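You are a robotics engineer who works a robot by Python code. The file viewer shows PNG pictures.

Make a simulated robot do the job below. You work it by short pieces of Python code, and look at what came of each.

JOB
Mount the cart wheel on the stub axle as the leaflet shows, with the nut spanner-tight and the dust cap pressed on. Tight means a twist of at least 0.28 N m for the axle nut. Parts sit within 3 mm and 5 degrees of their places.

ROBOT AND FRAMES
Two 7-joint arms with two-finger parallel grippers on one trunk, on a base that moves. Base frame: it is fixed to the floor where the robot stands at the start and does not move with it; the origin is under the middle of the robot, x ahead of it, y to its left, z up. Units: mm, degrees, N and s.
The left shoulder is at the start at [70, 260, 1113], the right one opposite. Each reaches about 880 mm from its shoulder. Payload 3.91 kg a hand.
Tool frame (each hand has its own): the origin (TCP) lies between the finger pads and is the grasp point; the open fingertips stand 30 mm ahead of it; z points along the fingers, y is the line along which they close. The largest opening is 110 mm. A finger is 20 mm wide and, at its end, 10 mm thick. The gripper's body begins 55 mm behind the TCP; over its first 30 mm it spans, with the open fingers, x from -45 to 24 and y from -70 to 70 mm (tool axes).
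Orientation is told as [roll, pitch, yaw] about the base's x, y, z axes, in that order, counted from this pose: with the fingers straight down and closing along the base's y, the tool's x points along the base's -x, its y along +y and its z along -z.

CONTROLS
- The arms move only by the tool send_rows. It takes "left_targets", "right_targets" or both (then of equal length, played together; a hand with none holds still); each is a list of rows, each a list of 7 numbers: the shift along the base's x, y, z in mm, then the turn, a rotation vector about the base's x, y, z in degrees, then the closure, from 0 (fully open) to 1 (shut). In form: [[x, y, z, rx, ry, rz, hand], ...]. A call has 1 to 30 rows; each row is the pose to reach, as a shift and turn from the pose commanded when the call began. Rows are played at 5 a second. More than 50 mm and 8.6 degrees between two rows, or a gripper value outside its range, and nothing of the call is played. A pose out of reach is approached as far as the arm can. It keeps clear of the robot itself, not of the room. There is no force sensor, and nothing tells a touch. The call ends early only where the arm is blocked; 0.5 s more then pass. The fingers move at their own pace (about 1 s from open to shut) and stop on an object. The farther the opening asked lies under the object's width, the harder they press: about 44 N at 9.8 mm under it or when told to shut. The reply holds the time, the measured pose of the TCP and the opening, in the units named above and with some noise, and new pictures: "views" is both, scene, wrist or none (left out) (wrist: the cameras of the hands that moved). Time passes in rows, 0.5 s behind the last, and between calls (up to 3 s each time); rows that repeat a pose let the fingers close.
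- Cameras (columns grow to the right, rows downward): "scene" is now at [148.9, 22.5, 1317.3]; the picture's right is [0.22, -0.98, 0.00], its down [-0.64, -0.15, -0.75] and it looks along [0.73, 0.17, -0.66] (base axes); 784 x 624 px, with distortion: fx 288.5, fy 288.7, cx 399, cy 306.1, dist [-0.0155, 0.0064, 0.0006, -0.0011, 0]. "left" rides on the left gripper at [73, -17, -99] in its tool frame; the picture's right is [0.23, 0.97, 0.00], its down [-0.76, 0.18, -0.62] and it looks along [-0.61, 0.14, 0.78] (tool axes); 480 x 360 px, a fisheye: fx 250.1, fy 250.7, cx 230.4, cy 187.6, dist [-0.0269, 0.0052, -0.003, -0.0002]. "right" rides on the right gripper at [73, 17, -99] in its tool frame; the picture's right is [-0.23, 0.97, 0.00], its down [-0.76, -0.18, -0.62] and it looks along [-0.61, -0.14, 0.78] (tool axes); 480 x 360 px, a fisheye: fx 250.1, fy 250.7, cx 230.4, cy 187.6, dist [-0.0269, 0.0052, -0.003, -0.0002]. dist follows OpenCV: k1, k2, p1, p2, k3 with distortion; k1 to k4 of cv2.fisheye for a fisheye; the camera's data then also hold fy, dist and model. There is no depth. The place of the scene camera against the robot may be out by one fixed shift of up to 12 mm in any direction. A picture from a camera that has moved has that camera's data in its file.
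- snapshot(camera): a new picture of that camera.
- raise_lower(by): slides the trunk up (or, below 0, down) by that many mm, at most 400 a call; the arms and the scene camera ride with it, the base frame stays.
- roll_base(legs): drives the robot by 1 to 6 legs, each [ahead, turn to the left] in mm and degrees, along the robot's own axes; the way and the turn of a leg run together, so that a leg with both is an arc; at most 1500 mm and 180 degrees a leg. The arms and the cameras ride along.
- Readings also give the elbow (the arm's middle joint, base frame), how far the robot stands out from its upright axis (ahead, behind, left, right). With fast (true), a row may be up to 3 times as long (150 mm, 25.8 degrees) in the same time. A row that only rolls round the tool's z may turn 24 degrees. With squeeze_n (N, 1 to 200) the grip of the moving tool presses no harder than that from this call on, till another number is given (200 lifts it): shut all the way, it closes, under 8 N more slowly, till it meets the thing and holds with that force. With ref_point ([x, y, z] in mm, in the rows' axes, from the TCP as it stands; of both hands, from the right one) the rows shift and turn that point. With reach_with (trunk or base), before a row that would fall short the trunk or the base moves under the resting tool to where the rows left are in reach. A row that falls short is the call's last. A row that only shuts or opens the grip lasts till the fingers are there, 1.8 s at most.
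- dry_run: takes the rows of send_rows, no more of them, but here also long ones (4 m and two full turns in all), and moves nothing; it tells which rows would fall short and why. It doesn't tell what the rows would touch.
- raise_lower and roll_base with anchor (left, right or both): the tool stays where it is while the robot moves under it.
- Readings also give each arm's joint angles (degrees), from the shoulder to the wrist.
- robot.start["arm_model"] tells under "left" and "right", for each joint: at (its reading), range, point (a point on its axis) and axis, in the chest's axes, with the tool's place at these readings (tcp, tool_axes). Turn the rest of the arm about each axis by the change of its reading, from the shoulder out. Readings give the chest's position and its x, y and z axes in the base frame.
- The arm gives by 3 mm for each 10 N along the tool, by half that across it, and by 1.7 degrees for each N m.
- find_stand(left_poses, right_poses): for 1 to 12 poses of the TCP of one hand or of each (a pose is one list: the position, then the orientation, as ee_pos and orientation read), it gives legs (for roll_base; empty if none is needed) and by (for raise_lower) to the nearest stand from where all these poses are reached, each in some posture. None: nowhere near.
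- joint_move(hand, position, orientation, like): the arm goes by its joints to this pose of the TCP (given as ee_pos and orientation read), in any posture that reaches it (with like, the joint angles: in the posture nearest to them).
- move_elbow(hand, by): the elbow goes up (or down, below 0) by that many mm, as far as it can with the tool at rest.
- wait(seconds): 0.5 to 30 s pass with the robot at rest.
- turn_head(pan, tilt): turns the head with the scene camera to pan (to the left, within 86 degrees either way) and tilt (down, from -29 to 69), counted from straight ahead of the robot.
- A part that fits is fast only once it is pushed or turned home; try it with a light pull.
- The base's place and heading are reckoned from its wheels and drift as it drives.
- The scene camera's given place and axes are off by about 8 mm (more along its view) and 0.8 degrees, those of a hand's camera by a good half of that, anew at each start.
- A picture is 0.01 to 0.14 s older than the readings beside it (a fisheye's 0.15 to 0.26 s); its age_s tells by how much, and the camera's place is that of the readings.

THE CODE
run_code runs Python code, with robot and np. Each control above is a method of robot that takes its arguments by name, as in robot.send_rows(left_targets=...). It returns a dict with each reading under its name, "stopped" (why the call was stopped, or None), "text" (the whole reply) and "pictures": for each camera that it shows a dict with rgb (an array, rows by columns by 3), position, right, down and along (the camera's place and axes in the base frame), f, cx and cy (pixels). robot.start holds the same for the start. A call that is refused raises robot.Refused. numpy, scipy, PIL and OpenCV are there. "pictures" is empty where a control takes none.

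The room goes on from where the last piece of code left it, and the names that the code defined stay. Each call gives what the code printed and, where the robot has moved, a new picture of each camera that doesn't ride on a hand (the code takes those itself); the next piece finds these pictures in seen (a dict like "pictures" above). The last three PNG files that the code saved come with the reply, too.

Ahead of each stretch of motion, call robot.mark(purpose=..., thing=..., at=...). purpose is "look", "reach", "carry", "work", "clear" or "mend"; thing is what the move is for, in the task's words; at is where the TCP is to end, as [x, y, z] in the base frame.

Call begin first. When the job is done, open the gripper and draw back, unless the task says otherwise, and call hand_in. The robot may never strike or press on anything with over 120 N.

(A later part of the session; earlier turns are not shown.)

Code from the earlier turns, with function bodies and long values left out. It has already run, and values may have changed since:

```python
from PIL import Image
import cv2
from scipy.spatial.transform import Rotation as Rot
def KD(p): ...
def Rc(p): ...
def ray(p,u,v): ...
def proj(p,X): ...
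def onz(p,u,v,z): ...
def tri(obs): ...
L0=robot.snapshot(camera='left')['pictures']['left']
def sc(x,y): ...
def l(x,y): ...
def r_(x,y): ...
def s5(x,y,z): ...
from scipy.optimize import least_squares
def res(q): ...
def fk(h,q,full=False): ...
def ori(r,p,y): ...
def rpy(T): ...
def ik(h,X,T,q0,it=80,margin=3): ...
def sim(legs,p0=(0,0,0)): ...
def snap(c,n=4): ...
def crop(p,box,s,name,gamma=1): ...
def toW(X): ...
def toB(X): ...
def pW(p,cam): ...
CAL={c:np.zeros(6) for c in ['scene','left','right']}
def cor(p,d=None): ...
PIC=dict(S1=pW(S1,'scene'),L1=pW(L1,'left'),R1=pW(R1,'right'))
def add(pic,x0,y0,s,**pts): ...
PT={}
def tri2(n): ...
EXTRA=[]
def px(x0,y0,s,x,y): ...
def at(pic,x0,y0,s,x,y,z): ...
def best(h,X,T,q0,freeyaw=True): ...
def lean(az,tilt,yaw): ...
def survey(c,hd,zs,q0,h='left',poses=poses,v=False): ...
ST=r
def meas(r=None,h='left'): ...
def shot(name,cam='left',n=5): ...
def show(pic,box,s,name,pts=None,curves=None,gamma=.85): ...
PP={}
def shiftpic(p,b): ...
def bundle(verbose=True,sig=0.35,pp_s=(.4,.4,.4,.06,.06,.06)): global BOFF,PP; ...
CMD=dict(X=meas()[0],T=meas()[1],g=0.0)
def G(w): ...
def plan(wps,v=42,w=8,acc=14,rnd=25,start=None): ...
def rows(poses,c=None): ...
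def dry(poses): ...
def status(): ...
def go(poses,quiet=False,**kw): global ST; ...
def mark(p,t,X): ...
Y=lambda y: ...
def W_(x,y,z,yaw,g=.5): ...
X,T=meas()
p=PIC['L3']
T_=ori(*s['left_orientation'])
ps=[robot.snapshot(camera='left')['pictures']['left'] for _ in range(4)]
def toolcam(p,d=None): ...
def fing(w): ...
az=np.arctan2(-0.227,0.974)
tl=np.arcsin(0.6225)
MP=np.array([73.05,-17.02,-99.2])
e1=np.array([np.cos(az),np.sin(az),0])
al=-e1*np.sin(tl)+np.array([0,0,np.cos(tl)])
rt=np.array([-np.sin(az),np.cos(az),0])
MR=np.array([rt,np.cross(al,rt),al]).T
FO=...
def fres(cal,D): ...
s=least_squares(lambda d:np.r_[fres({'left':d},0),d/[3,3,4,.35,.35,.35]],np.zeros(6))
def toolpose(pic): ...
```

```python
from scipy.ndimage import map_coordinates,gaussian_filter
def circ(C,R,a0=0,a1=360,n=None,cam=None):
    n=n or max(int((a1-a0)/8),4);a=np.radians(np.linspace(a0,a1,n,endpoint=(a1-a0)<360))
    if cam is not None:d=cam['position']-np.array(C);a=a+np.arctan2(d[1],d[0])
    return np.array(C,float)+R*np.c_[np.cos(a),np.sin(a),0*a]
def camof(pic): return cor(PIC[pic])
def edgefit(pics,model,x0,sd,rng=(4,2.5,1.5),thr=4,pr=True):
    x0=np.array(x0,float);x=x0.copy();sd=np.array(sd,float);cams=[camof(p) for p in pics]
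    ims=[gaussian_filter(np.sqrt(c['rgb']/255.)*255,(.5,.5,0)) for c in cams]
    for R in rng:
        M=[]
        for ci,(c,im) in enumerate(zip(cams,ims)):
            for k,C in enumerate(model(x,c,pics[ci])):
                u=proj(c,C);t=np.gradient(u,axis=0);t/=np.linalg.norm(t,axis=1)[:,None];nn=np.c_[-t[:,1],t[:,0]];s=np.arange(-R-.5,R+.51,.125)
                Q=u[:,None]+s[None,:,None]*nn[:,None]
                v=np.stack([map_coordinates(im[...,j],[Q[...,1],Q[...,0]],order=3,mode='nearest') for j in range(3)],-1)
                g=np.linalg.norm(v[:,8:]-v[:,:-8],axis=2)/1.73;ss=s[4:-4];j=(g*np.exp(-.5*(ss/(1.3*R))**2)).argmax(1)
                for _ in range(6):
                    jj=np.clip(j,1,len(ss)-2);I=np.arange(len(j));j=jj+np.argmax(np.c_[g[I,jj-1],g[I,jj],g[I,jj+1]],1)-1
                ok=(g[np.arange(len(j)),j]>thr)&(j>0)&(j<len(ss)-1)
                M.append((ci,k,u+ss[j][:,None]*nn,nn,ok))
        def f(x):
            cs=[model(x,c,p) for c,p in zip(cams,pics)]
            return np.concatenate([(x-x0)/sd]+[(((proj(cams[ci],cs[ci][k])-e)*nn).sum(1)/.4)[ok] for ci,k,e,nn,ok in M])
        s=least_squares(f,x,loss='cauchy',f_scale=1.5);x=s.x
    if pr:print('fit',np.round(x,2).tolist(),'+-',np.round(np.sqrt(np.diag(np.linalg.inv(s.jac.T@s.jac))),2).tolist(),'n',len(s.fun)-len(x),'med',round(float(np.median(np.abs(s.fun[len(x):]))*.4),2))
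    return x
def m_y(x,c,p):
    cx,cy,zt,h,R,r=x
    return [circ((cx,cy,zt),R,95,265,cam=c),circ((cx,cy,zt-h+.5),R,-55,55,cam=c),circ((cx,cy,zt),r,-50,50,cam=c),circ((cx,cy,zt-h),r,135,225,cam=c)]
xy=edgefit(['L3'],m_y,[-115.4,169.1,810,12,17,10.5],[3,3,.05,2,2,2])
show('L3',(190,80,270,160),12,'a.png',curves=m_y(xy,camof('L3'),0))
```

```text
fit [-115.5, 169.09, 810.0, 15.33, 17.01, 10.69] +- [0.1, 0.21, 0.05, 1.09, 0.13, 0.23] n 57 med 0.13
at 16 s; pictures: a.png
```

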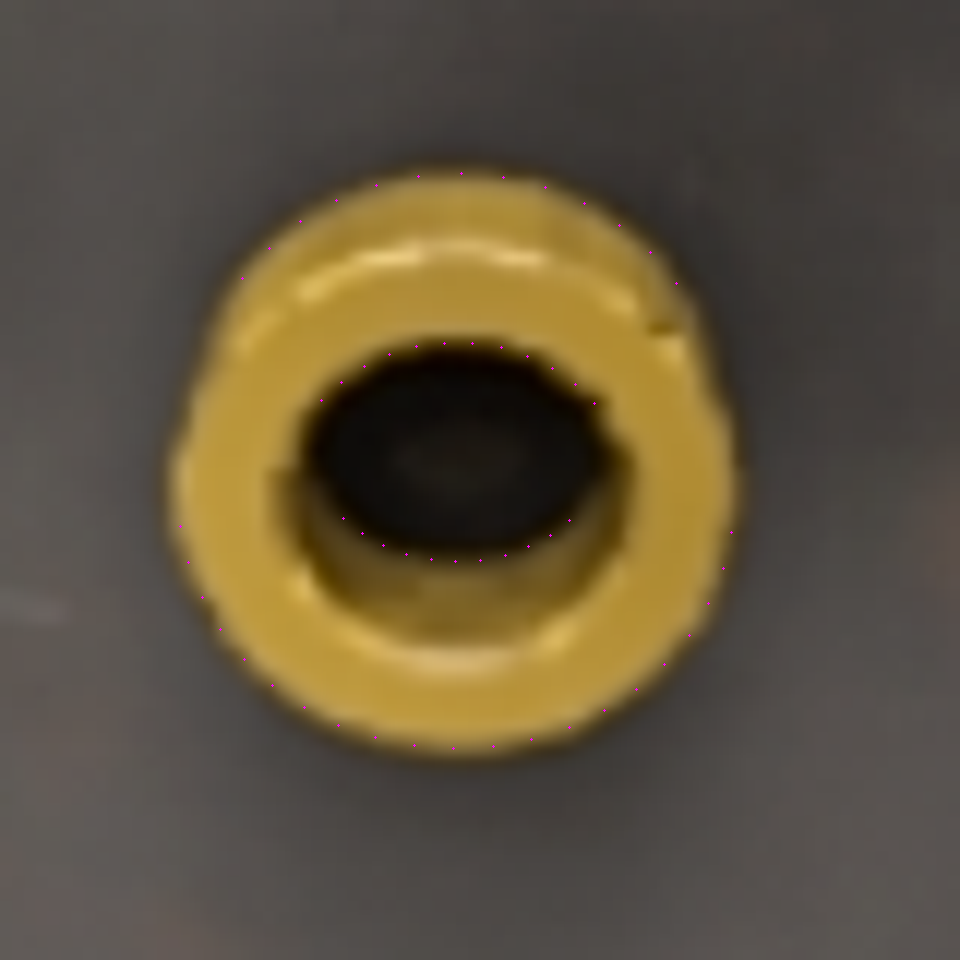

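```python
def sync(pic):
    X,T=toolpose(pic);print('tool-cmd',np.round(X-CMD['X'],2).tolist(),np.round(np.degrees(Rot.from_matrix(T@CMD['T'].T).as_rotvec()),2).tolist());return X,T
CMD['X'],CMD['T']=sync('L3')
mark('reach','yellow spacer (step 2)',[-115.5,169.8,833])
Xg=np.array([-115.5,169.8,833])
go(plan([(Xg,Y(-90),G(50))],v=25,acc=9)+[(Xg,Y(-90),G(50)),(Xg,Y(-90),1.0)],squeeze_n=25)
shot('L4');sync('L4')
show('L4',(120,80,360,260),6,'a.png',curves=m_y(xy,camof('L4'),0))
```

```text
tool-cmd [1.77, 1.57, 0.23] [0.18, 0.12, 0.15]
t 18.7 stop None X [-116.2  169.9  833.8] rpy [  0.2  -0.1 -90.3] | err [-0.72, 0.06, 0.8] [-0.1, -0.2, -0.35] w 32.5 q [74.4, 60.9, -123.1, 130.0, -55.1, -34.6, 75.1] el [ -76.1  379.1 1216. ] chest [-480.  -111.3 1286.1]
tool-cmd [1.39, -0.16, -0.37] [-0.22, -0.16, -0.39]
at 19 s; pictures: scene, a.png
```

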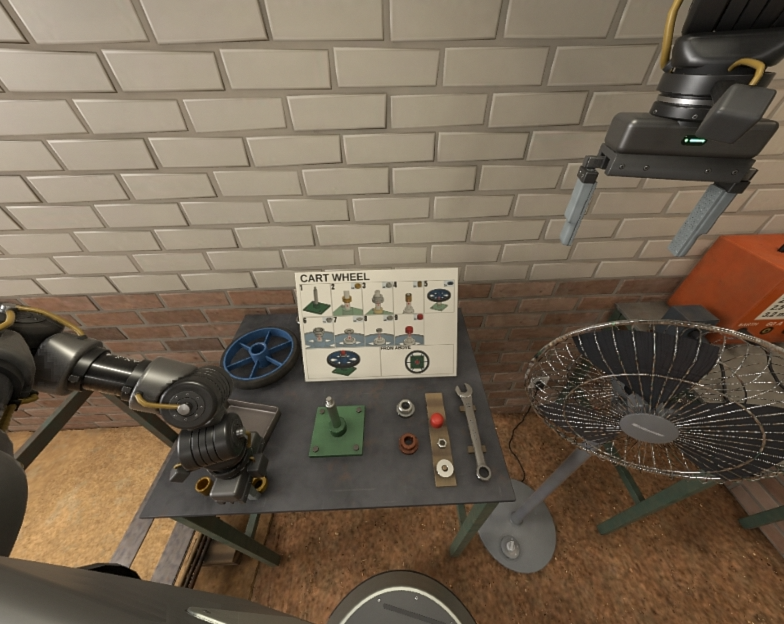

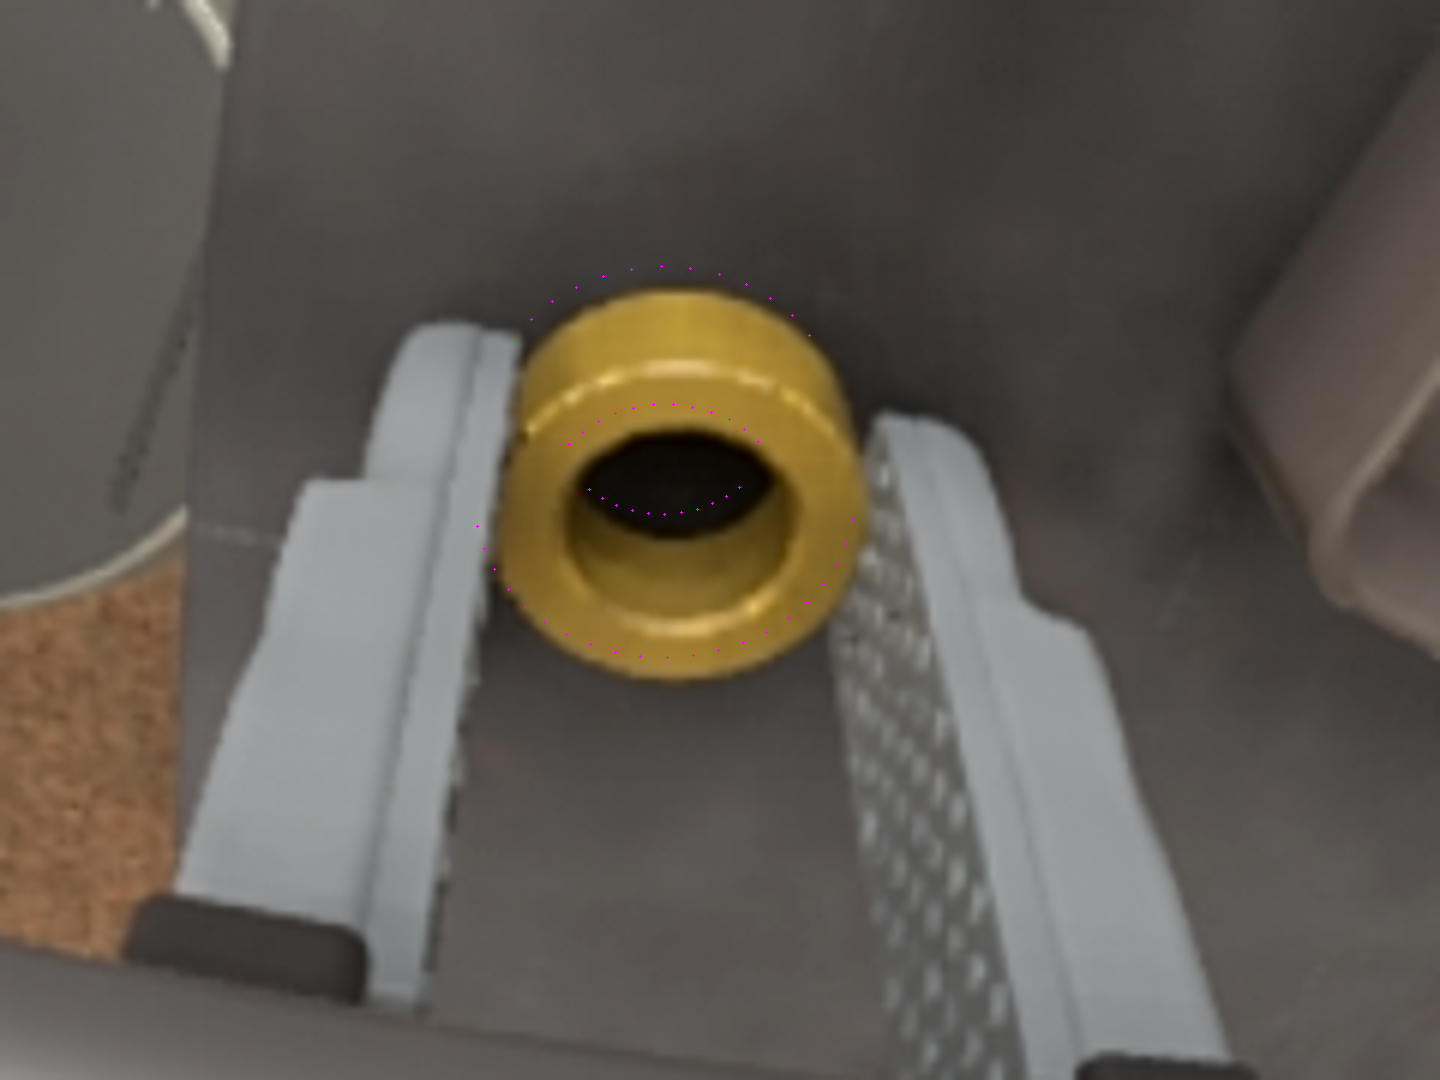

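```python
def ortho(pic,x0,x1,y0,y1,z,res=.25,cam=None):
    xs=np.arange(x1,x0,-res);ys=np.arange(y1,y0,-res);Xg,Yg=np.meshgrid(xs,ys,indexing='ij')
    u=proj(cam or camof(pic),np.c_[Xg.ravel(),Yg.ravel(),np.full(Xg.size,z)]).astype(np.float32)
    return cv2.remap(PIC[pic]['rgb'],u[:,0].reshape(Xg.shape),u[:,1].reshape(Xg.shape),cv2.INTER_CUBIC)
a=ortho('L3',-180,-20,60,260,798.5,.25);b=ortho('L4',-180,-20,60,260,798.5,.25)
f=lambda a:np.clip((a.astype(float)-50)*3.5,0,255).astype(np.uint8)
Image.fromarray(np.hstack([f(a),f(b)])).save('a.png')
print(ST['text'])
xy4=edgefit(['L4'],m_y,[-114,167,812,14,17,10.5],[3,3,.05,2,2,2],rng=(5,3,1.5))
xy4=edgefit(['L4'],m_y,[-114,167,812,14,17,10.5],[3,3,5,2,.02,2],rng=(5,3,1.5))
xy3=edgefit(['L3'],m_y,[-115.5,169,812,14,17,10.5],[3,3,5,2,.02,2],rng=(5,3,1.5))
print(sync('L4'))
```

```text
time_s: 18.7
left_ee_pos: [945.9, 295.7, 833.8]
left_orientation: [0.2, -0.1, -112.7]
left_width: 32.5
left_joint angles: [74.4, 60.9, -123.1, 130.0, -55.1, -34.6, 75.1]
left_elbow: [1062.6, 474.0, 1216.0]
right_ee_pos: [800.7, -261.1, 1339.0]
right_orientation: [0.0, 0.1, -37.6]
right_width: 109.9
right_joint angles: [141.9, 14.3, -116.6, 87.4, -84.0, 50.1, 153.6]
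right_elbow: [550.6, -271.9, 1571.8]
left joints allow a turn about the tool's z of: [240.0, -90.0]
trunk travel left (down, up): [-794.0, 146.0]
robot x, y, heading: [504.8, 173.3, -37.8]
stands out: [555.0, 284.0, 654.0, 403.0]
chest position: [502.5, 174.0, 1286.1]
chest axes: [[0.7929, -0.6094, -0.0001], [0.6094, 0.7929, -0.0001], [0.0001, 0.0, 1.0]]
head pan, tilt: [12.8, 41.1]
fit [-114.18, 168.55, 812.0, 13.49, 17.1, 10.3] +- [0.08, 0.17, 0.05, 0.55, 0.1, 0.17] n 55 med 0.13
fit [-114.28, 168.93, 812.61, 13.47, 17.0, 10.26] +- [0.16, 0.57, 0.67, 0.61, 0.02, 0.22] n 55 med 0.13
fit [-115.5, 169.09, 810.01, 15.38, 17.0, 10.7] +- [0.17, 0.64, 1.17, 1.05, 0.02, 0.27] n 57 med 0.12
tool-cmd [1.39, -0.16, -0.37] [-0.22, -0.16, -0.39]
(array([-114.1,  169.6,  832.6]), array([[ 0.,  1.,  0.],
       [ 1., -0., -0.],
       [-0.,  0., -1.]]))
at 19 s; pictures: a.png
```

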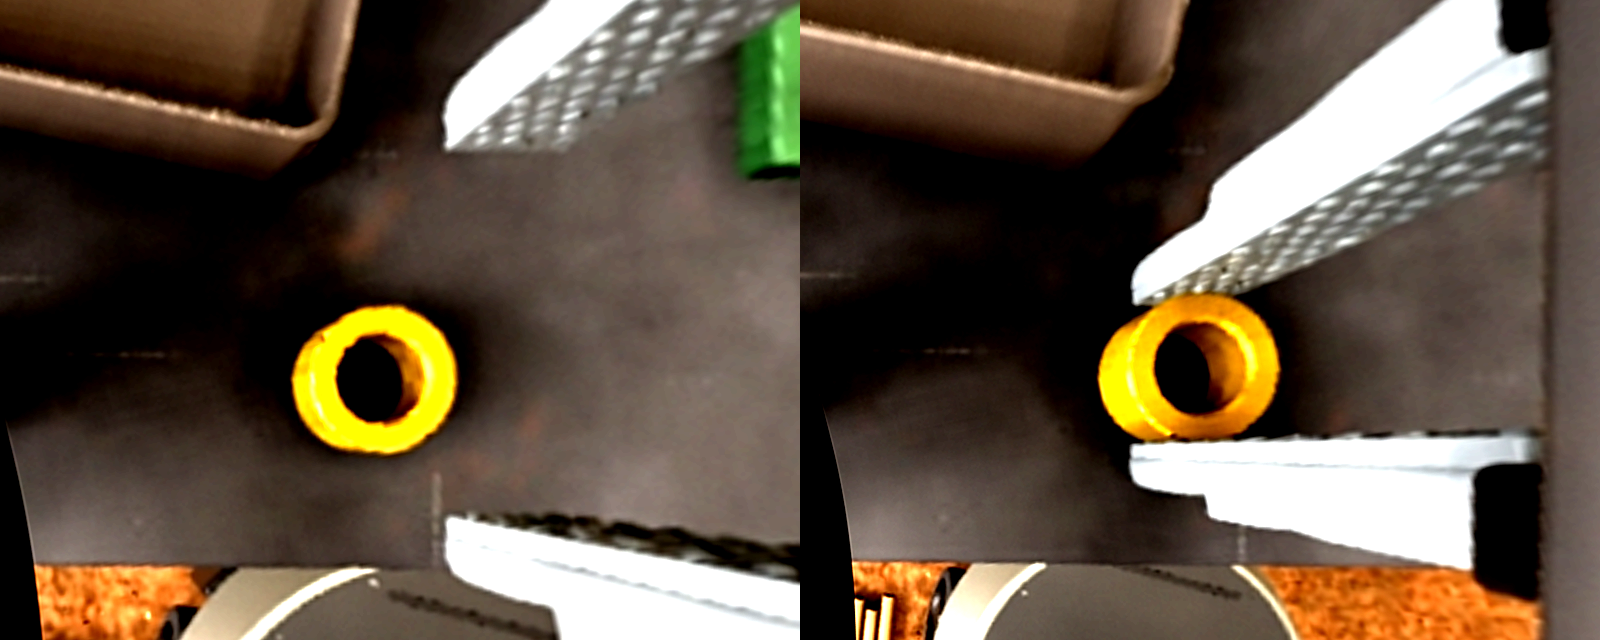

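```python
mark('carry','yellow spacer onto the stub axle',[-4,14,889])
go(plan([([-110,165,885],None,None),([-55,115,975],None,None),([-4,68,985],None,None)],v=40))
shot('L5');sync('L5')
show('L5',(120,60,360,280),6,'a.png',PT)
```

```text
t 20.8 stop None X [ -4.8  65.4 985.6] rpy [  0.1   0.  -90.4] | err [-0.82, -2.62, 0.6] [-0.0, -0.1, -0.45] w 0.0 q [100.7, 45.2, -114.8, 127.5, -71.7, -4.2, 94.8] el [  -8.2  287.6 1327.5] chest [-480.7 -109.6 1287.2]
tool-cmd [0.03, -2.05, 0.9] [-0.17, 0.06, -0.34]
at 21 s; pictures: scene, a.png
```

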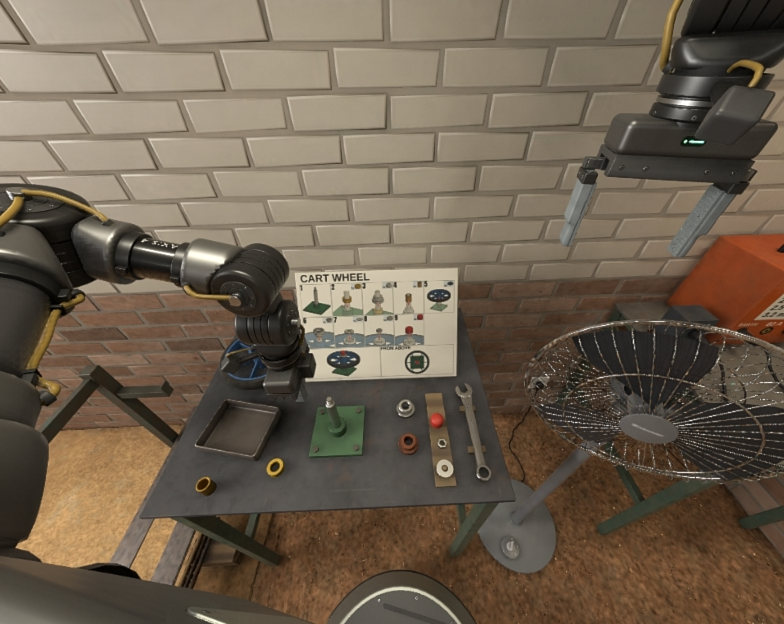

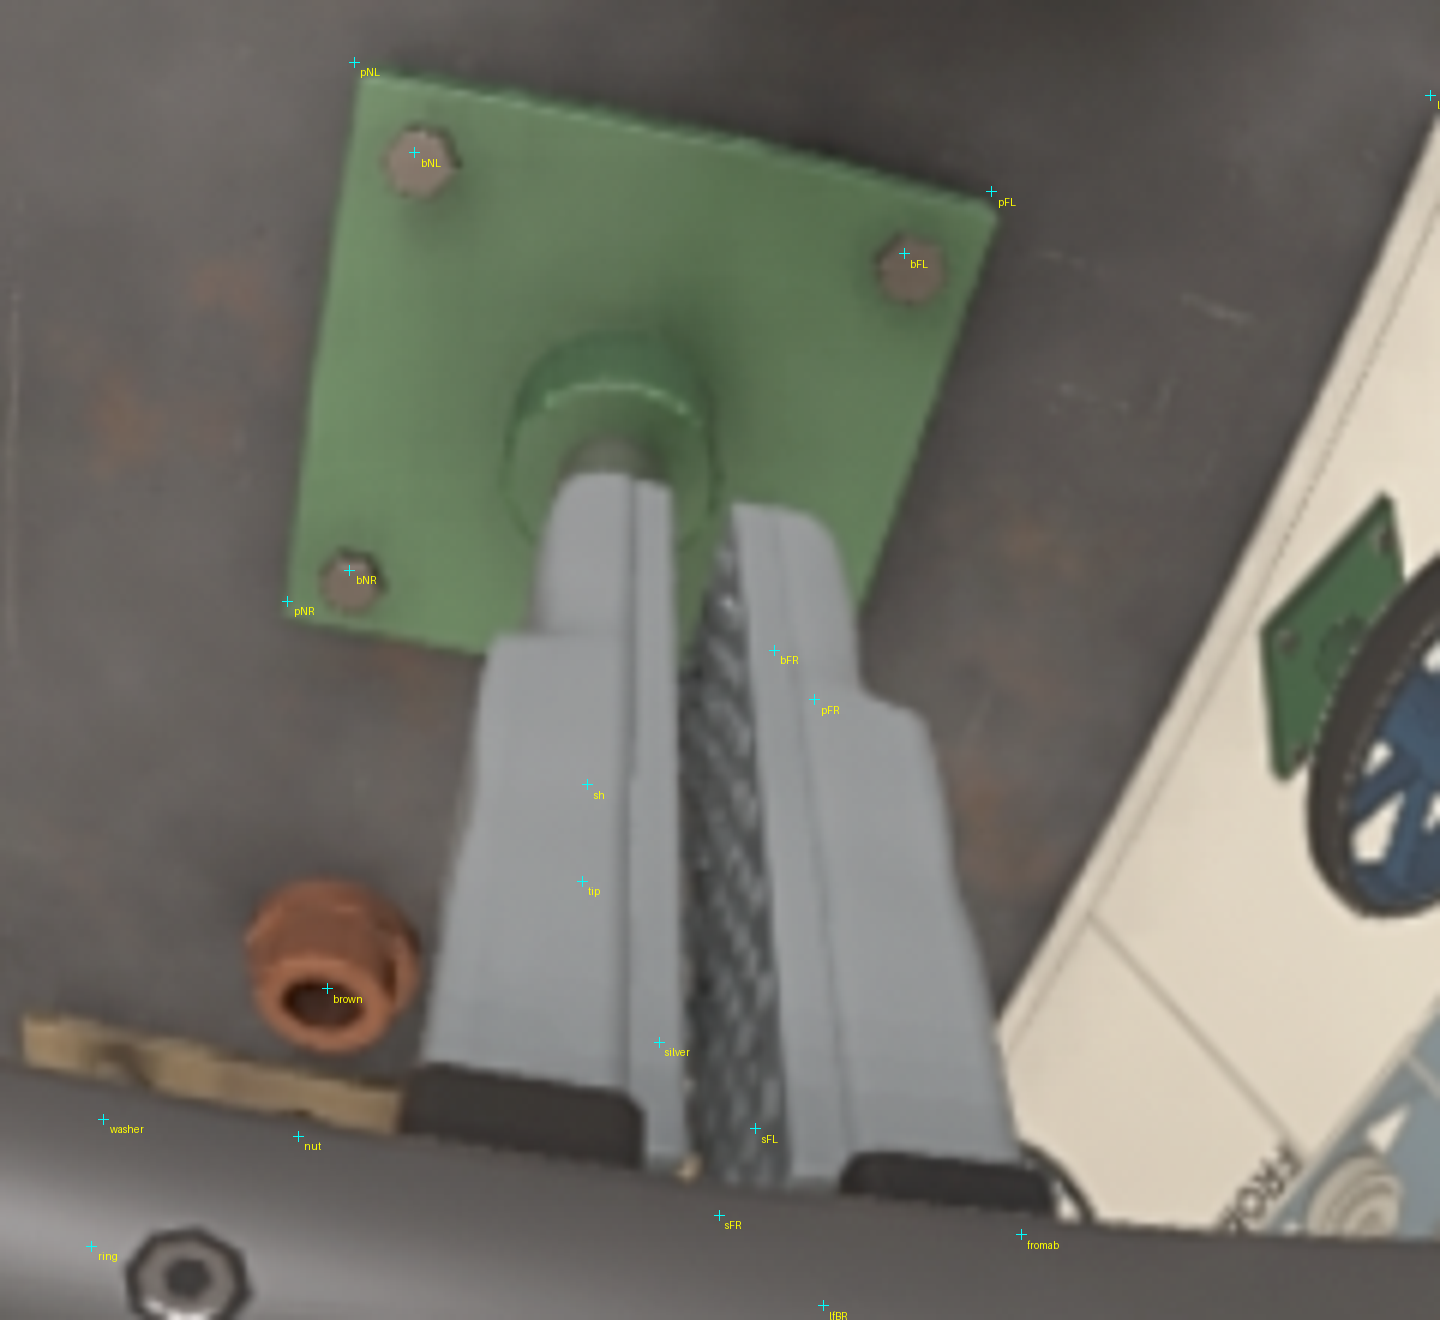

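```python
pp=plan([([-110,165,885],None,None),([-55,115,975],None,None),([-4,68,985],None,None)],v=40,start=dict(X=Xg,T=Y(-90),g=1.0))
for X,T,g in pp:print(X,repr(g))
print(ST['text'])
shot('L5b');shot('S5','scene');sync('L5b')
show('L5b',(0,0,480,360),3,'a.png',PT);show('S5',(180,380,400,520),6,'b.png',PT)
```

```text
[-114.1  168.6  846.4] 0.9999999999999998
[-110.8  165.7  873.2] 0.9999999999999998
[-96.8 153.  906.6] 0.9999999999999998
[-78.6 136.4 936.5] 0.9999999999999998
[-59.8 119.4 965.7] 0.9999999999999998
[-33.6  95.3 979.2] 0.9999999999999998
[-13.9  77.1 983.1] 0.9999999999999998
[ -4.  68. 985.] 1.0
time_s: 20.8
left_ee_pos: [1009.2, 156.7, 985.6]
left_orientation: [0.1, 0.0, -112.8]
left_width: 0.0
left_joint angles: [100.7, 45.2, -114.8, 127.5, -71.7, -4.2, 94.8]
left_elbow: [1090.6, 363.5, 1327.5]
right_ee_pos: [800.6, -261.3, 1338.4]
right_orientation: [0.0, 0.1, -37.6]
right_width: 109.9
right_joint angles: [141.8, 14.4, -116.5, 87.6, -84.0, 50.0, 153.8]
right_elbow: [547.0, -275.2, 1572.8]
left joints allow a turn about the tool's z of: [260.0, -70.0]
trunk travel left (down, up): [-794.0, 146.0]
robot x, y, heading: [504.8, 173.3, -37.8]
stands out: [555.0, 284.0, 585.0, 404.0]
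chest position: [502.5, 175.8, 1287.2]
chest axes: [[0.7929, -0.6093, -0.0002], [0.6093, 0.7929, 0.0001], [0.0, -0.0002, 1.0]]
head pan, tilt: [12.8, 41.1]
tool-cmd [0.03, -2.05, 0.9] [-0.17, 0.06, -0.34]
at 21 s; pictures: a.png, b.png
```

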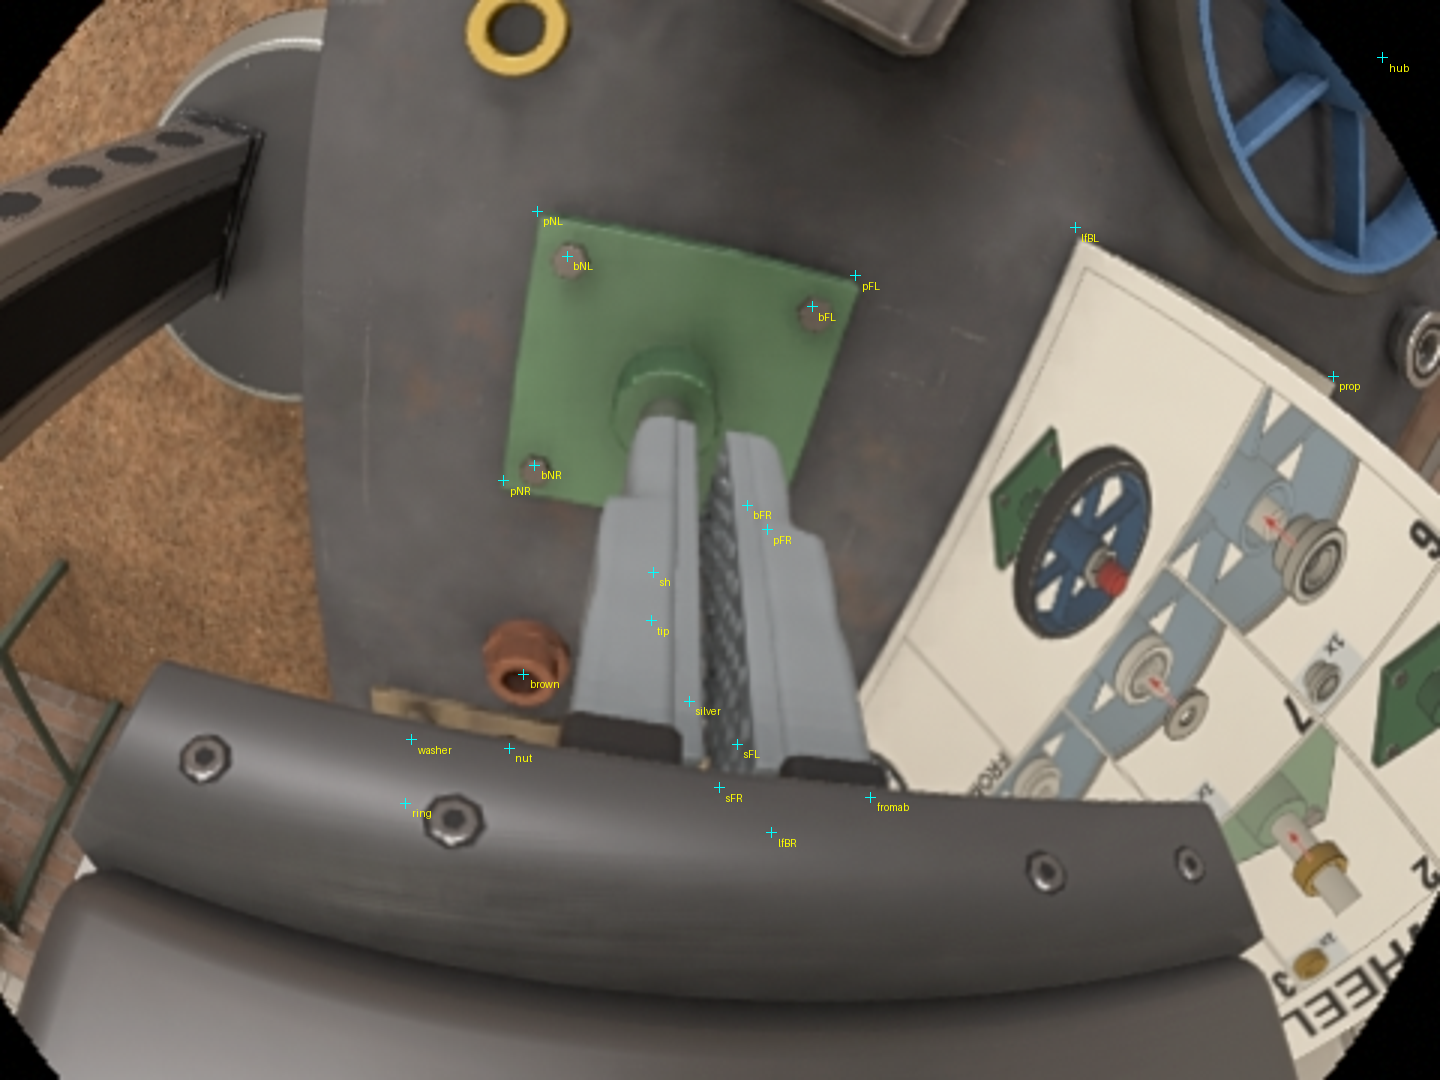

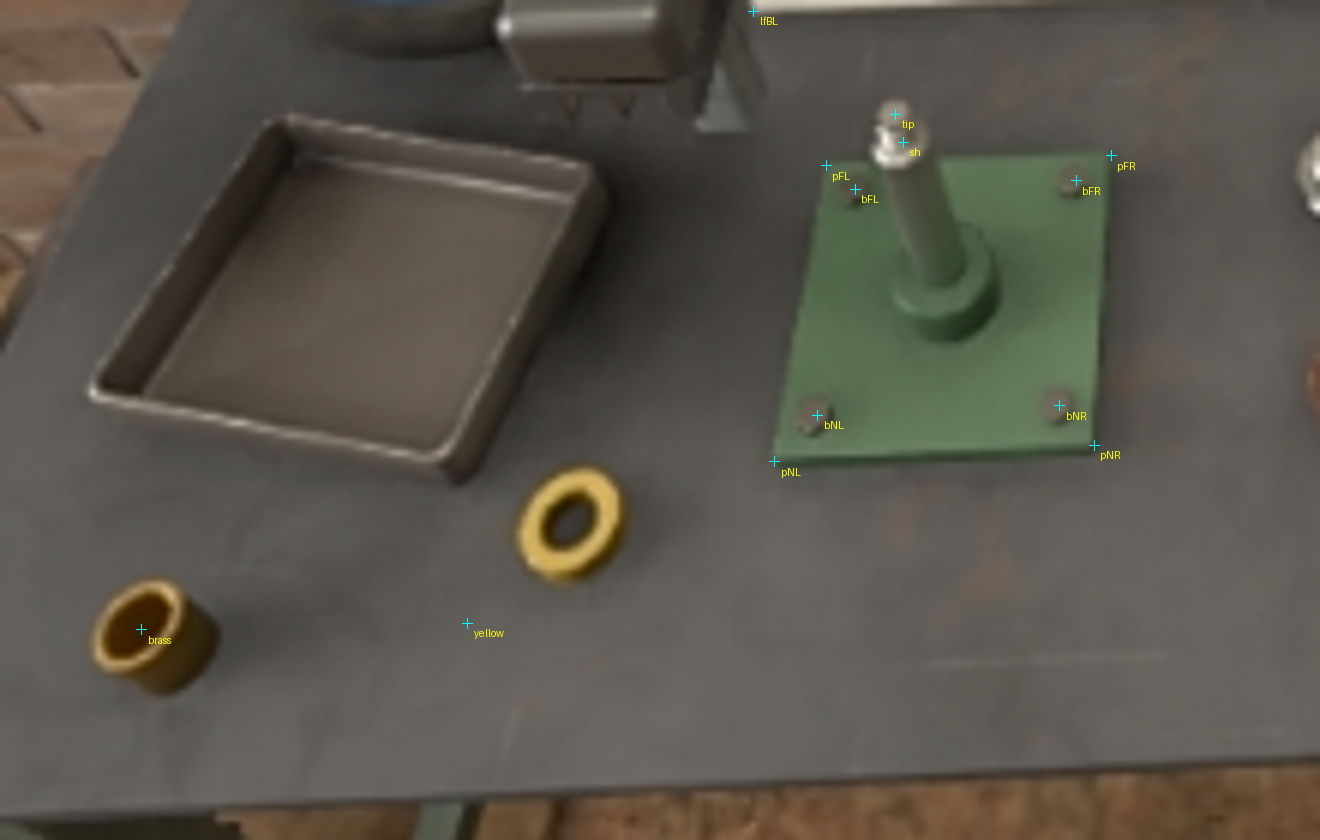

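```python
FO+= [((10,-16.25,30),px(120,80,6,519,337)),((10,16.25,30),px(120,80,6,878,413))]
def fr2(x):
    P=np.array([a for a,b in FO],float);P[:,1]+=np.sign(P[:,1])*x[6]/2;P[:,0]+=np.sign(P[:,0])*x[7]
    return ((proj(toolcam(PIC['L3'],x[:6]),P)-np.array([b for a,b in FO]))/.5).ravel()
s=least_squares(lambda x:np.r_[fr2(x),x/[3,3,4,.35,.35,.35,3,1]],np.zeros(8));print(np.round(s.x,2).tolist(),np.sqrt(np.diag(np.linalg.inv(s.jac.T@s.jac))),s.fun*.5)
FD=s.x[6:8]
EXTRA[1]=lambda cal,D:fr2(np.r_[cal['left'],FD])
add('L5',120,60,6,bNL=(420,163),bFL=(911,269),bNR=(352,583),pNL=(360,79),pFL=(998,212),pNR=(285,617),brown=(326,1004));add('L5',0,0,3,lfBL=(1081,239))
bundle(['tip','sh','yellow','pNL','bNL','brass','silver','hub','prop','lfBL','brown'],pp_s=(.7,.7,.7,.12,.12,.12))
print(MR@CAL['left'][:3])
```

```text
[-0.69, -3.59, 5.73, 0.2, -0.22, -0.16, 1.92, -0.2] [0.8 0.8 0.9 0.3 0.3 0.1 0.5 0.1] [-0.2 -0.1 -0.   0.2 -0.1 -0.4 -0.1  0.4  0.1  0.1 -0.   0.3 -0.3 -0.8
  0.1  0.1  0.5  0.1 -0.1 -0.6  0.7  0.3 -0.3 -0.2  0.3 -0.1]
S1 rms 0.20 [] [-0.18, -0.02, -0.02, 0.04, -0.05, 0.02]
L1 rms 0.27 [('sh', [-1.2, 0.1])] [-0.24, 0.16, -0.07, 0.02, 0.01, 0.03]
R1 rms 0.21 [] [-0.03, -0.16, 0.11, -0.02, -0.01, -0.05]
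S2 rms 0.14 [] [0.14, 0.1, 0.04, -0.05, 0.03, -0.0]
L2 rms 0.13 [] [0.73, 0.06, -0.07, -0.09, 0.04, 0.14]
R2 rms 0.10 [] [-0.05, 0.24, -0.25, -0.03, 0.04, 0.04]
L3 rms 0.37 [] [0.42, 1.42, 0.25, -0.17, 0.04, 0.1]
L5 rms 0.23 [] [-0.37, -1.14, 0.27, 0.17, 0.01, -0.17]
base [ 1.3 -2.7 -0.2]
scene [-2.87, 6.45, 2.55, -0.3, -0.41, 0.45] +- [1.97, 2.08, 1.73, 0.18, 0.18, 0.14]
left [-1.94, -3.98, 5.91, 0.06, 0.24, 0.04] +- [0.4, 0.35, 0.38, 0.13, 0.15, 0.1]
right [-1.35, 1.5, -5.73, -0.52, 0.27, -0.13] +- [2.03, 1.77, 1.79, 0.17, 0.19, 0.15]
bNL [-49.6  59.5 813.2] +- [0.7 0.9 1.3]
brass [-122.1  264.5  843. ] +- [3.  5.1 7.4]
brown [ -44.2 -151.   822.8] +- [1.  1.3 1.4]
hub [215.8 259.3 860.6] +- [1.4 1.1 2. ]
lfBL [138.5 122.8 803.8] +- [1.  0.9 1.6]
pNL [-63.8  73.3 809. ] +- [0.7 0.9 1.3]
prop [329.4 120.6 804.1] +- [2.2 1.4 2.2]
sh [ -3.9  14.  926.4] +- [0.7 0.9 1.3]
silver [  42.6 -148.9  823.7] +- [1.1 1.3 1.6]
tip [ -3.9  13.8 944.7] +- [0.7 0.9 1.2]
yellow [-115.1  169.2  813.2] +- [0.7 0.8 1.7]
[-1.  -1.8  7.1]
at 21 s; pictures: none, as the robot has not moved
```

```python
def camof(pic): return cor(PIC[pic],CAL[PIC[pic]['cam']]+PP.get(pic,0))
for zt in [812,815.5]:
    edgefit(['L3'],m_y,[-115.3,169.5,zt,13,17,10.5],[3,3,.05,2,2,2],rng=(5,3,1.5))
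    edgefit(['L4'],m_y,[-114,168.5,zt,13,17,10.5],[3,3,.05,2,2,2],rng=(5,3,1.5))
P=onz(camof('L5'),*px(0,0,3,517,28),815.5);print(P,onz(camof('S5'),*px(180,380,6,570,518),815.5))
def m_y5(x,c,p):
    cx,cy,zt,R,r=x
    return [circ((cx,cy,zt),R,0,360,cam=c)[[proj(c,q)[0,1]>2 for q in circ((cx,cy,zt),R,0,360,cam=c)]] if 0 else circ((cx,cy,zt),R,-200,-20),circ((cx,cy,zt),r)]
x5=edgefit(['L5'],m_y5,[*P,17,10.5],[3,3,.05,2,2])
show('L5',(140,0,210,40),14,'a.png',curves=m_y5(x5,camof('L5'),0))
show('L4',(180,110,290,200),14,'b.png',gamma=.7)
```

```text
fit [-114.7, 168.06, 812.0, 15.36, 17.12, 10.81] +- [0.1, 0.21, 0.05, 1.07, 0.13, 0.23] n 57 med 0.13
fit [-114.0, 168.3, 812.0, 13.64, 17.48, 10.49] +- [0.08, 0.17, 0.05, 0.56, 0.1, 0.17] n 55 med 0.13
fit [-115.02, 169.5, 815.5, 15.23, 16.76, 10.62] +- [0.1, 0.2, 0.05, 1.05, 0.13, 0.22] n 57 med 0.13
fit [-114.58, 170.57, 815.5, 13.33, 16.92, 10.2] +- [0.08, 0.16, 0.05, 0.54, 0.1, 0.17] n 55 med 0.13
[-82.8 142.7 815.5] [-83.1 141.8 815.5]
fit [-83.07, 142.34, 815.5, 16.9, 10.16] +- [0.08, 0.1, 0.05, 0.12, 0.07] n 67 med 0.12
at 21 s; pictures: a.png, b.png
```

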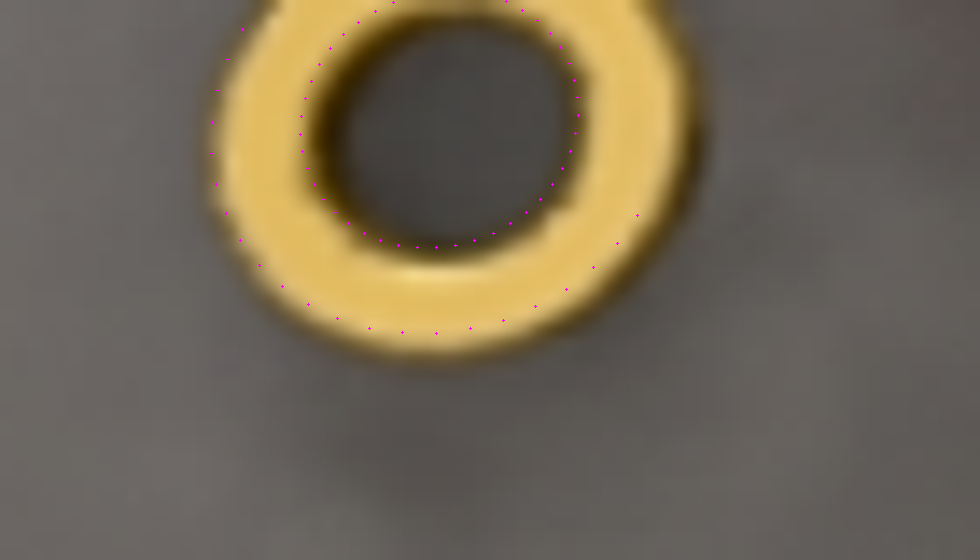

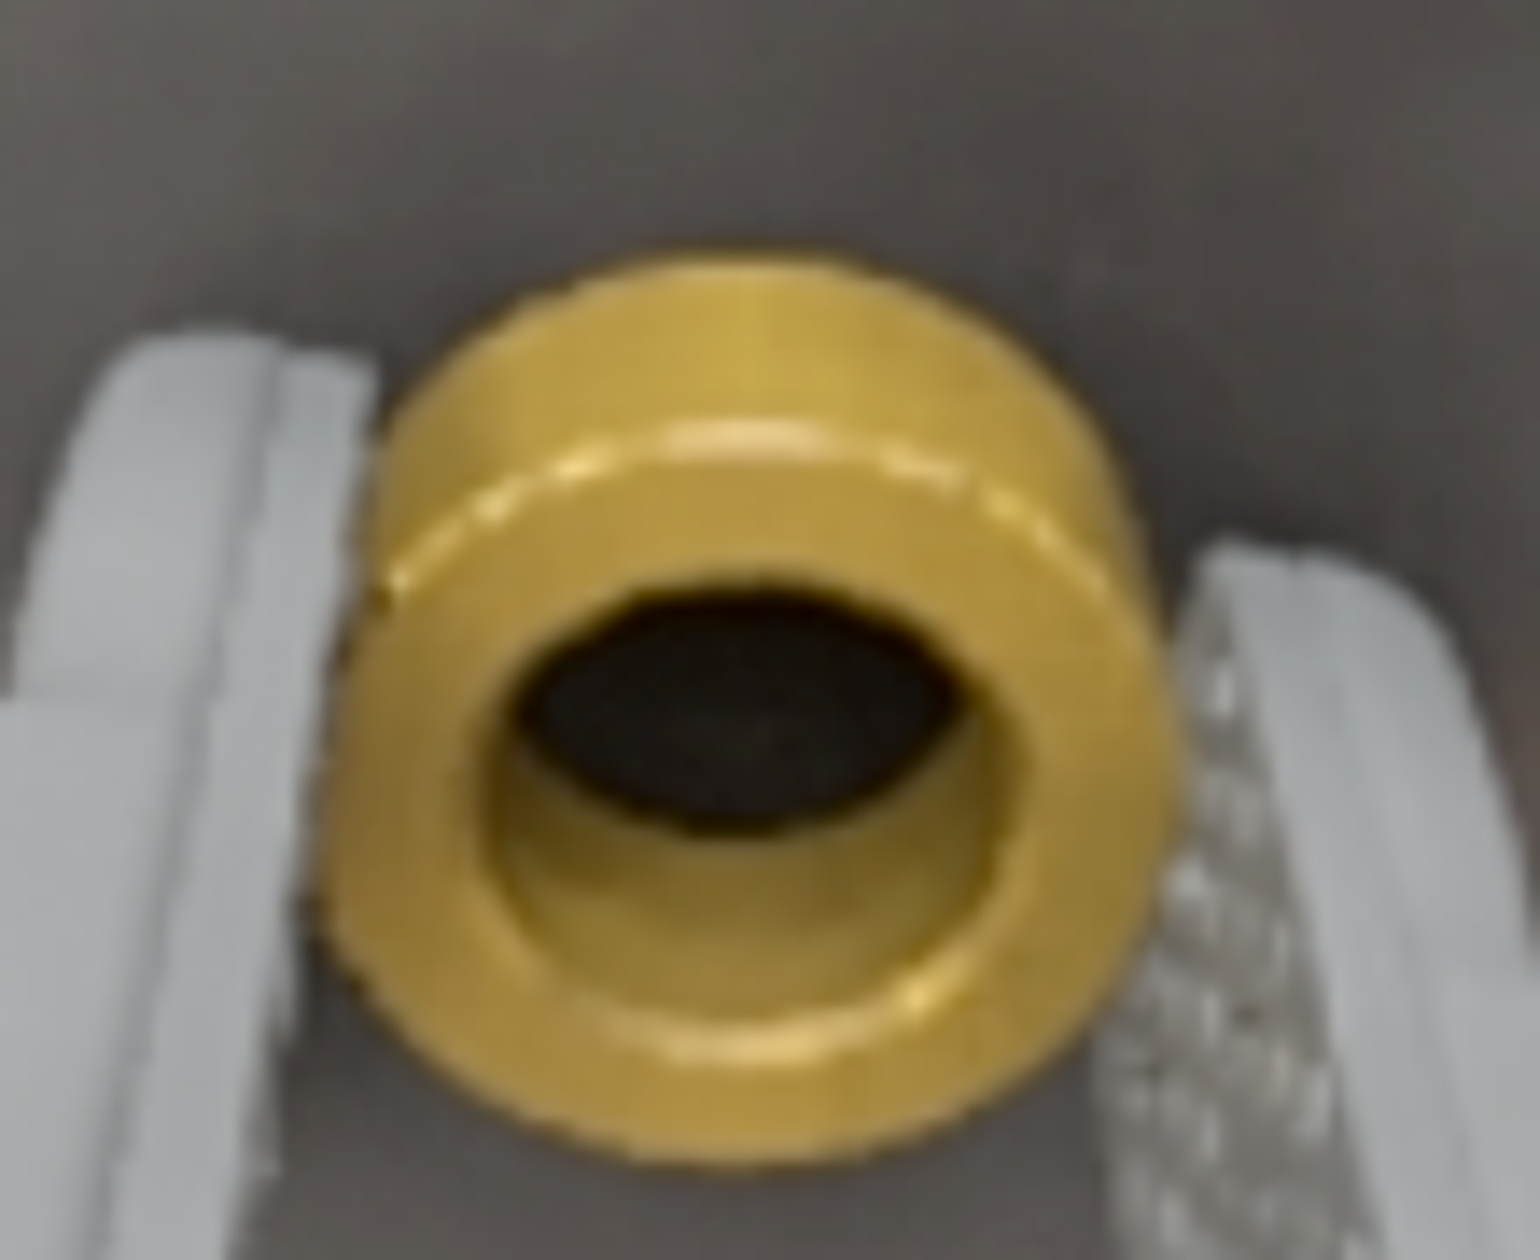

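```python
_plan=plan
def plan(wps,g=None,gat=0,**kw):
    """grip is one exact value, switched once at row gat"""
    g0=(kw.get('start') or CMD)['g'];g=g0 if g is None else g
    wps=[(w[0],w[1],None) if isinstance(w,tuple) else (w,None,None) for w in wps]
    P=_plan(wps,**kw)
    if gat<0:gat+=len(P)
    return [(X,T,round(g0 if i<gat else g,3)) for i,(X,T,_) in enumerate(P)]
def grip(g,n=1): return [(CMD['X'].copy(),CMD['T'],round(g,3))]*n
ZT=802.3
mark('mend','yellow spacer that slipped from the grip',[-83,142.5,836.5])
go(plan([[-80,140,885],[-83,143,836.5]],g=G(54),v=36,rnd=15),squeeze_n=200)
shot('L6');sync('L6')
x6=edgefit(['L6'],m_y,[-83,142.4,815.3,13,17,10.3],[3,3,5,2,.02,2],rng=(5,3,1.5))
X,T=toolpose('L6');print('ring top in tool',T.T@(x6[:3]-X))
show('L6',(120,80,360,260),6,'a.png',curves=m_y(x6,camof('L6'),0))
```

```text
t 23.0 stop None X [-86.2 140.7 837.1] rpy [  0.1   0.  -90.4] | err [-3.18, -2.3, 0.6] [-0.0, -0.1, -0.45] w 54.4 q [78.3, 55.0, -123.3, 127.0, -57.0, -30.0, 79.9] el [ -44.1  344.2 1218.7] chest [-480.8 -110.3 1283.4]
tool-cmd [-1.74, 0.07, 0.95] [-0.12, -0.0, -0.35]
fit [-83.44, 143.43, 814.8, 14.12, 17.0, 10.47] +- [0.16, 0.56, 0.68, 0.65, 0.02, 0.23] n 57 med 0.14
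ring top in tool [ 0.4  1.3 22.7]
at 23 s; pictures: scene, a.png
```

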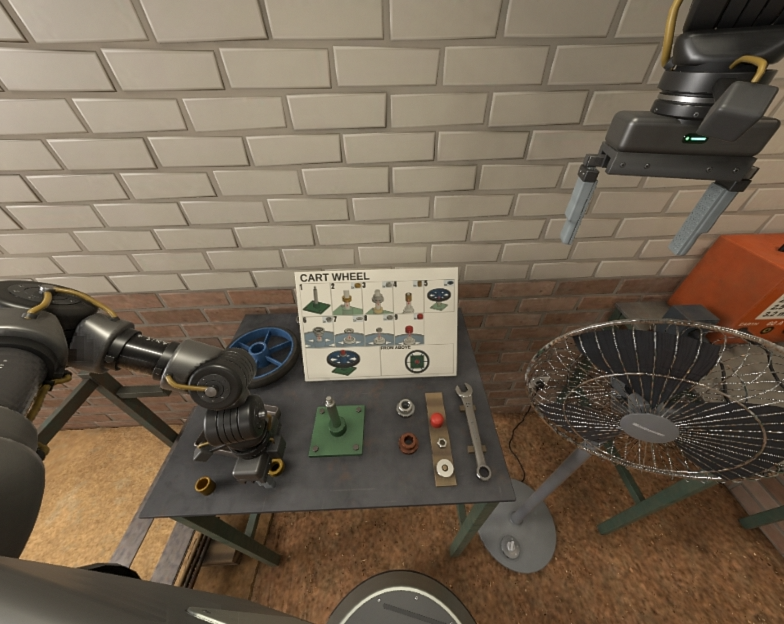

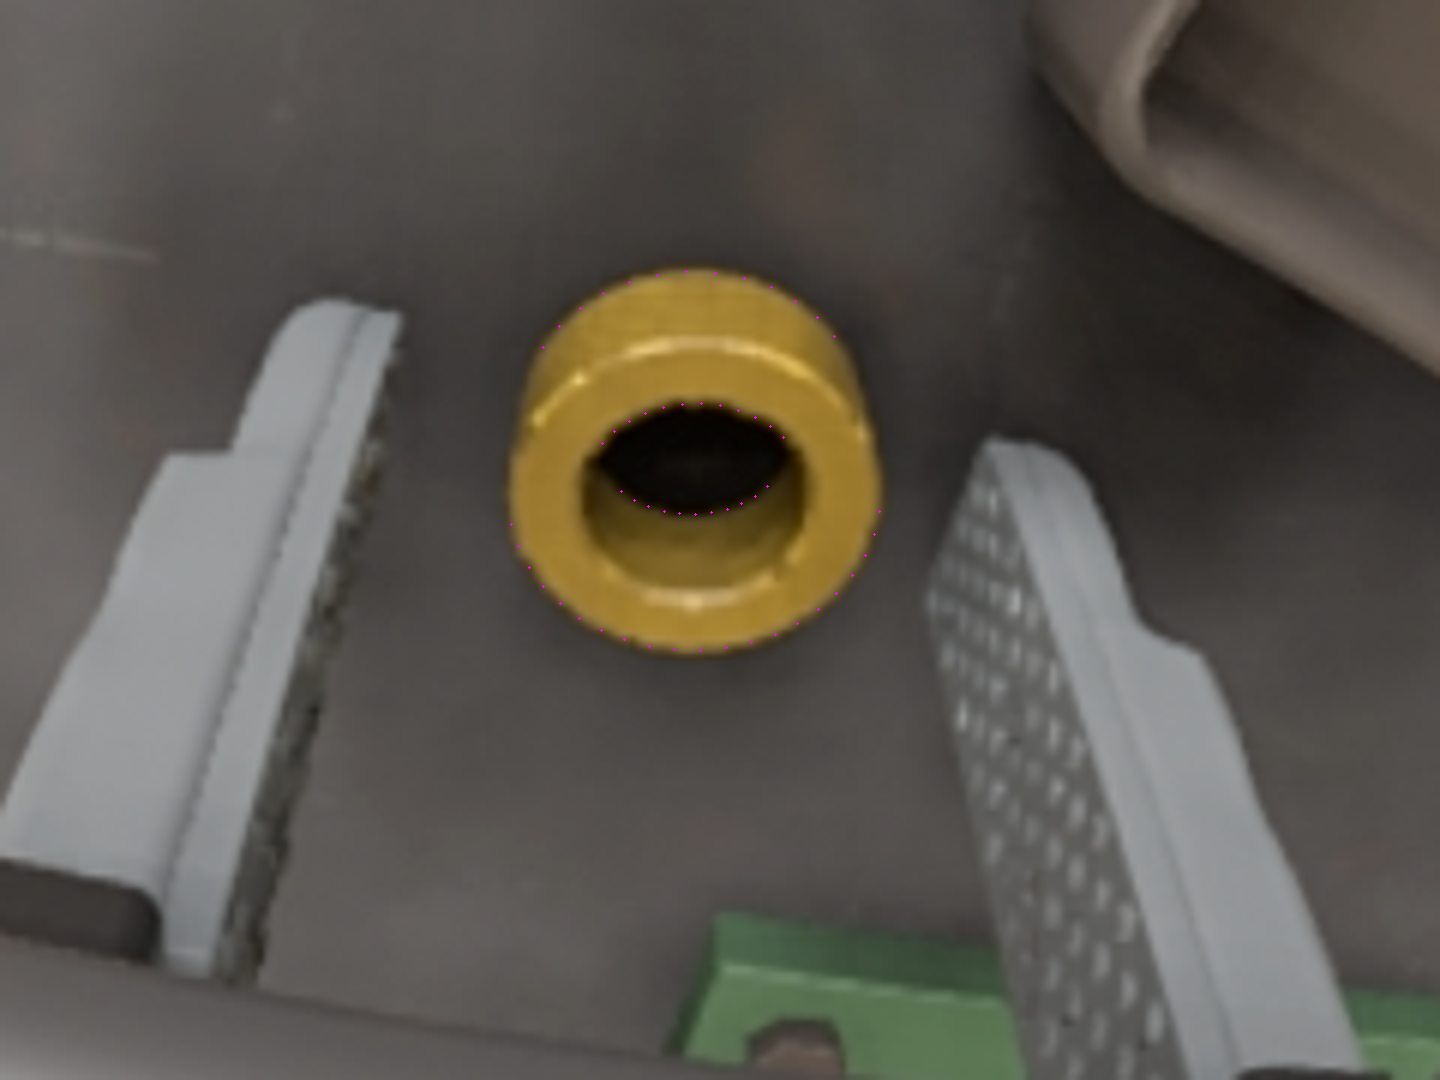

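```python
Xg=CMD['X']+[1.2,0.3,-3.3]
go([(Xg,Y(-90),round(G(54),3)),(Xg,Y(-90),1.0)])
shot('L7');sync('L7')
def intool(pic,model,x0,sd,**kw):
    """fit in a level frame that rides with the TCP, free of the pose noise"""
    p=dict(PIC[pic]);T=CMD['T'];p['position']=T@MP;p['right'],p['down'],p['along']=(T@MR).T;PIC['_'+pic]=p
    return edgefit(['_'+pic],model,x0,sd,**kw)
h7=intool('L7',m_y,[0,0,-19.5,14,17,10.3],[3,3,5,2,.02,2],rng=(5,3,1.5))
show('_L7',(120,80,360,260),6,'a.png',curves=m_y(h7,camof('_L7'),0))
```

```text
t 24.3 stop None X [-84.1 142.3 834.2] rpy [  0.1   0.  -90.4] | err [-2.33, -1.0, 1.0] [-0.0, -0.1, -0.45] w 32.1 q [77.9, 55.0, -123.2, 126.2, -56.5, -29.9, 79.0] el [ -47.   346.1 1219.7] chest [-480.8 -110.2 1283.4]
tool-cmd [-1.93, -0.61, 1.42] [-0.11, 0.08, -0.34]
fit [-0.41, 0.84, -19.01, 13.66, 17.0, 10.31] +- [0.16, 0.6, 0.71, 0.67, 0.02, 0.24] n 57 med 0.15
at 24 s; pictures: scene, a.png
```

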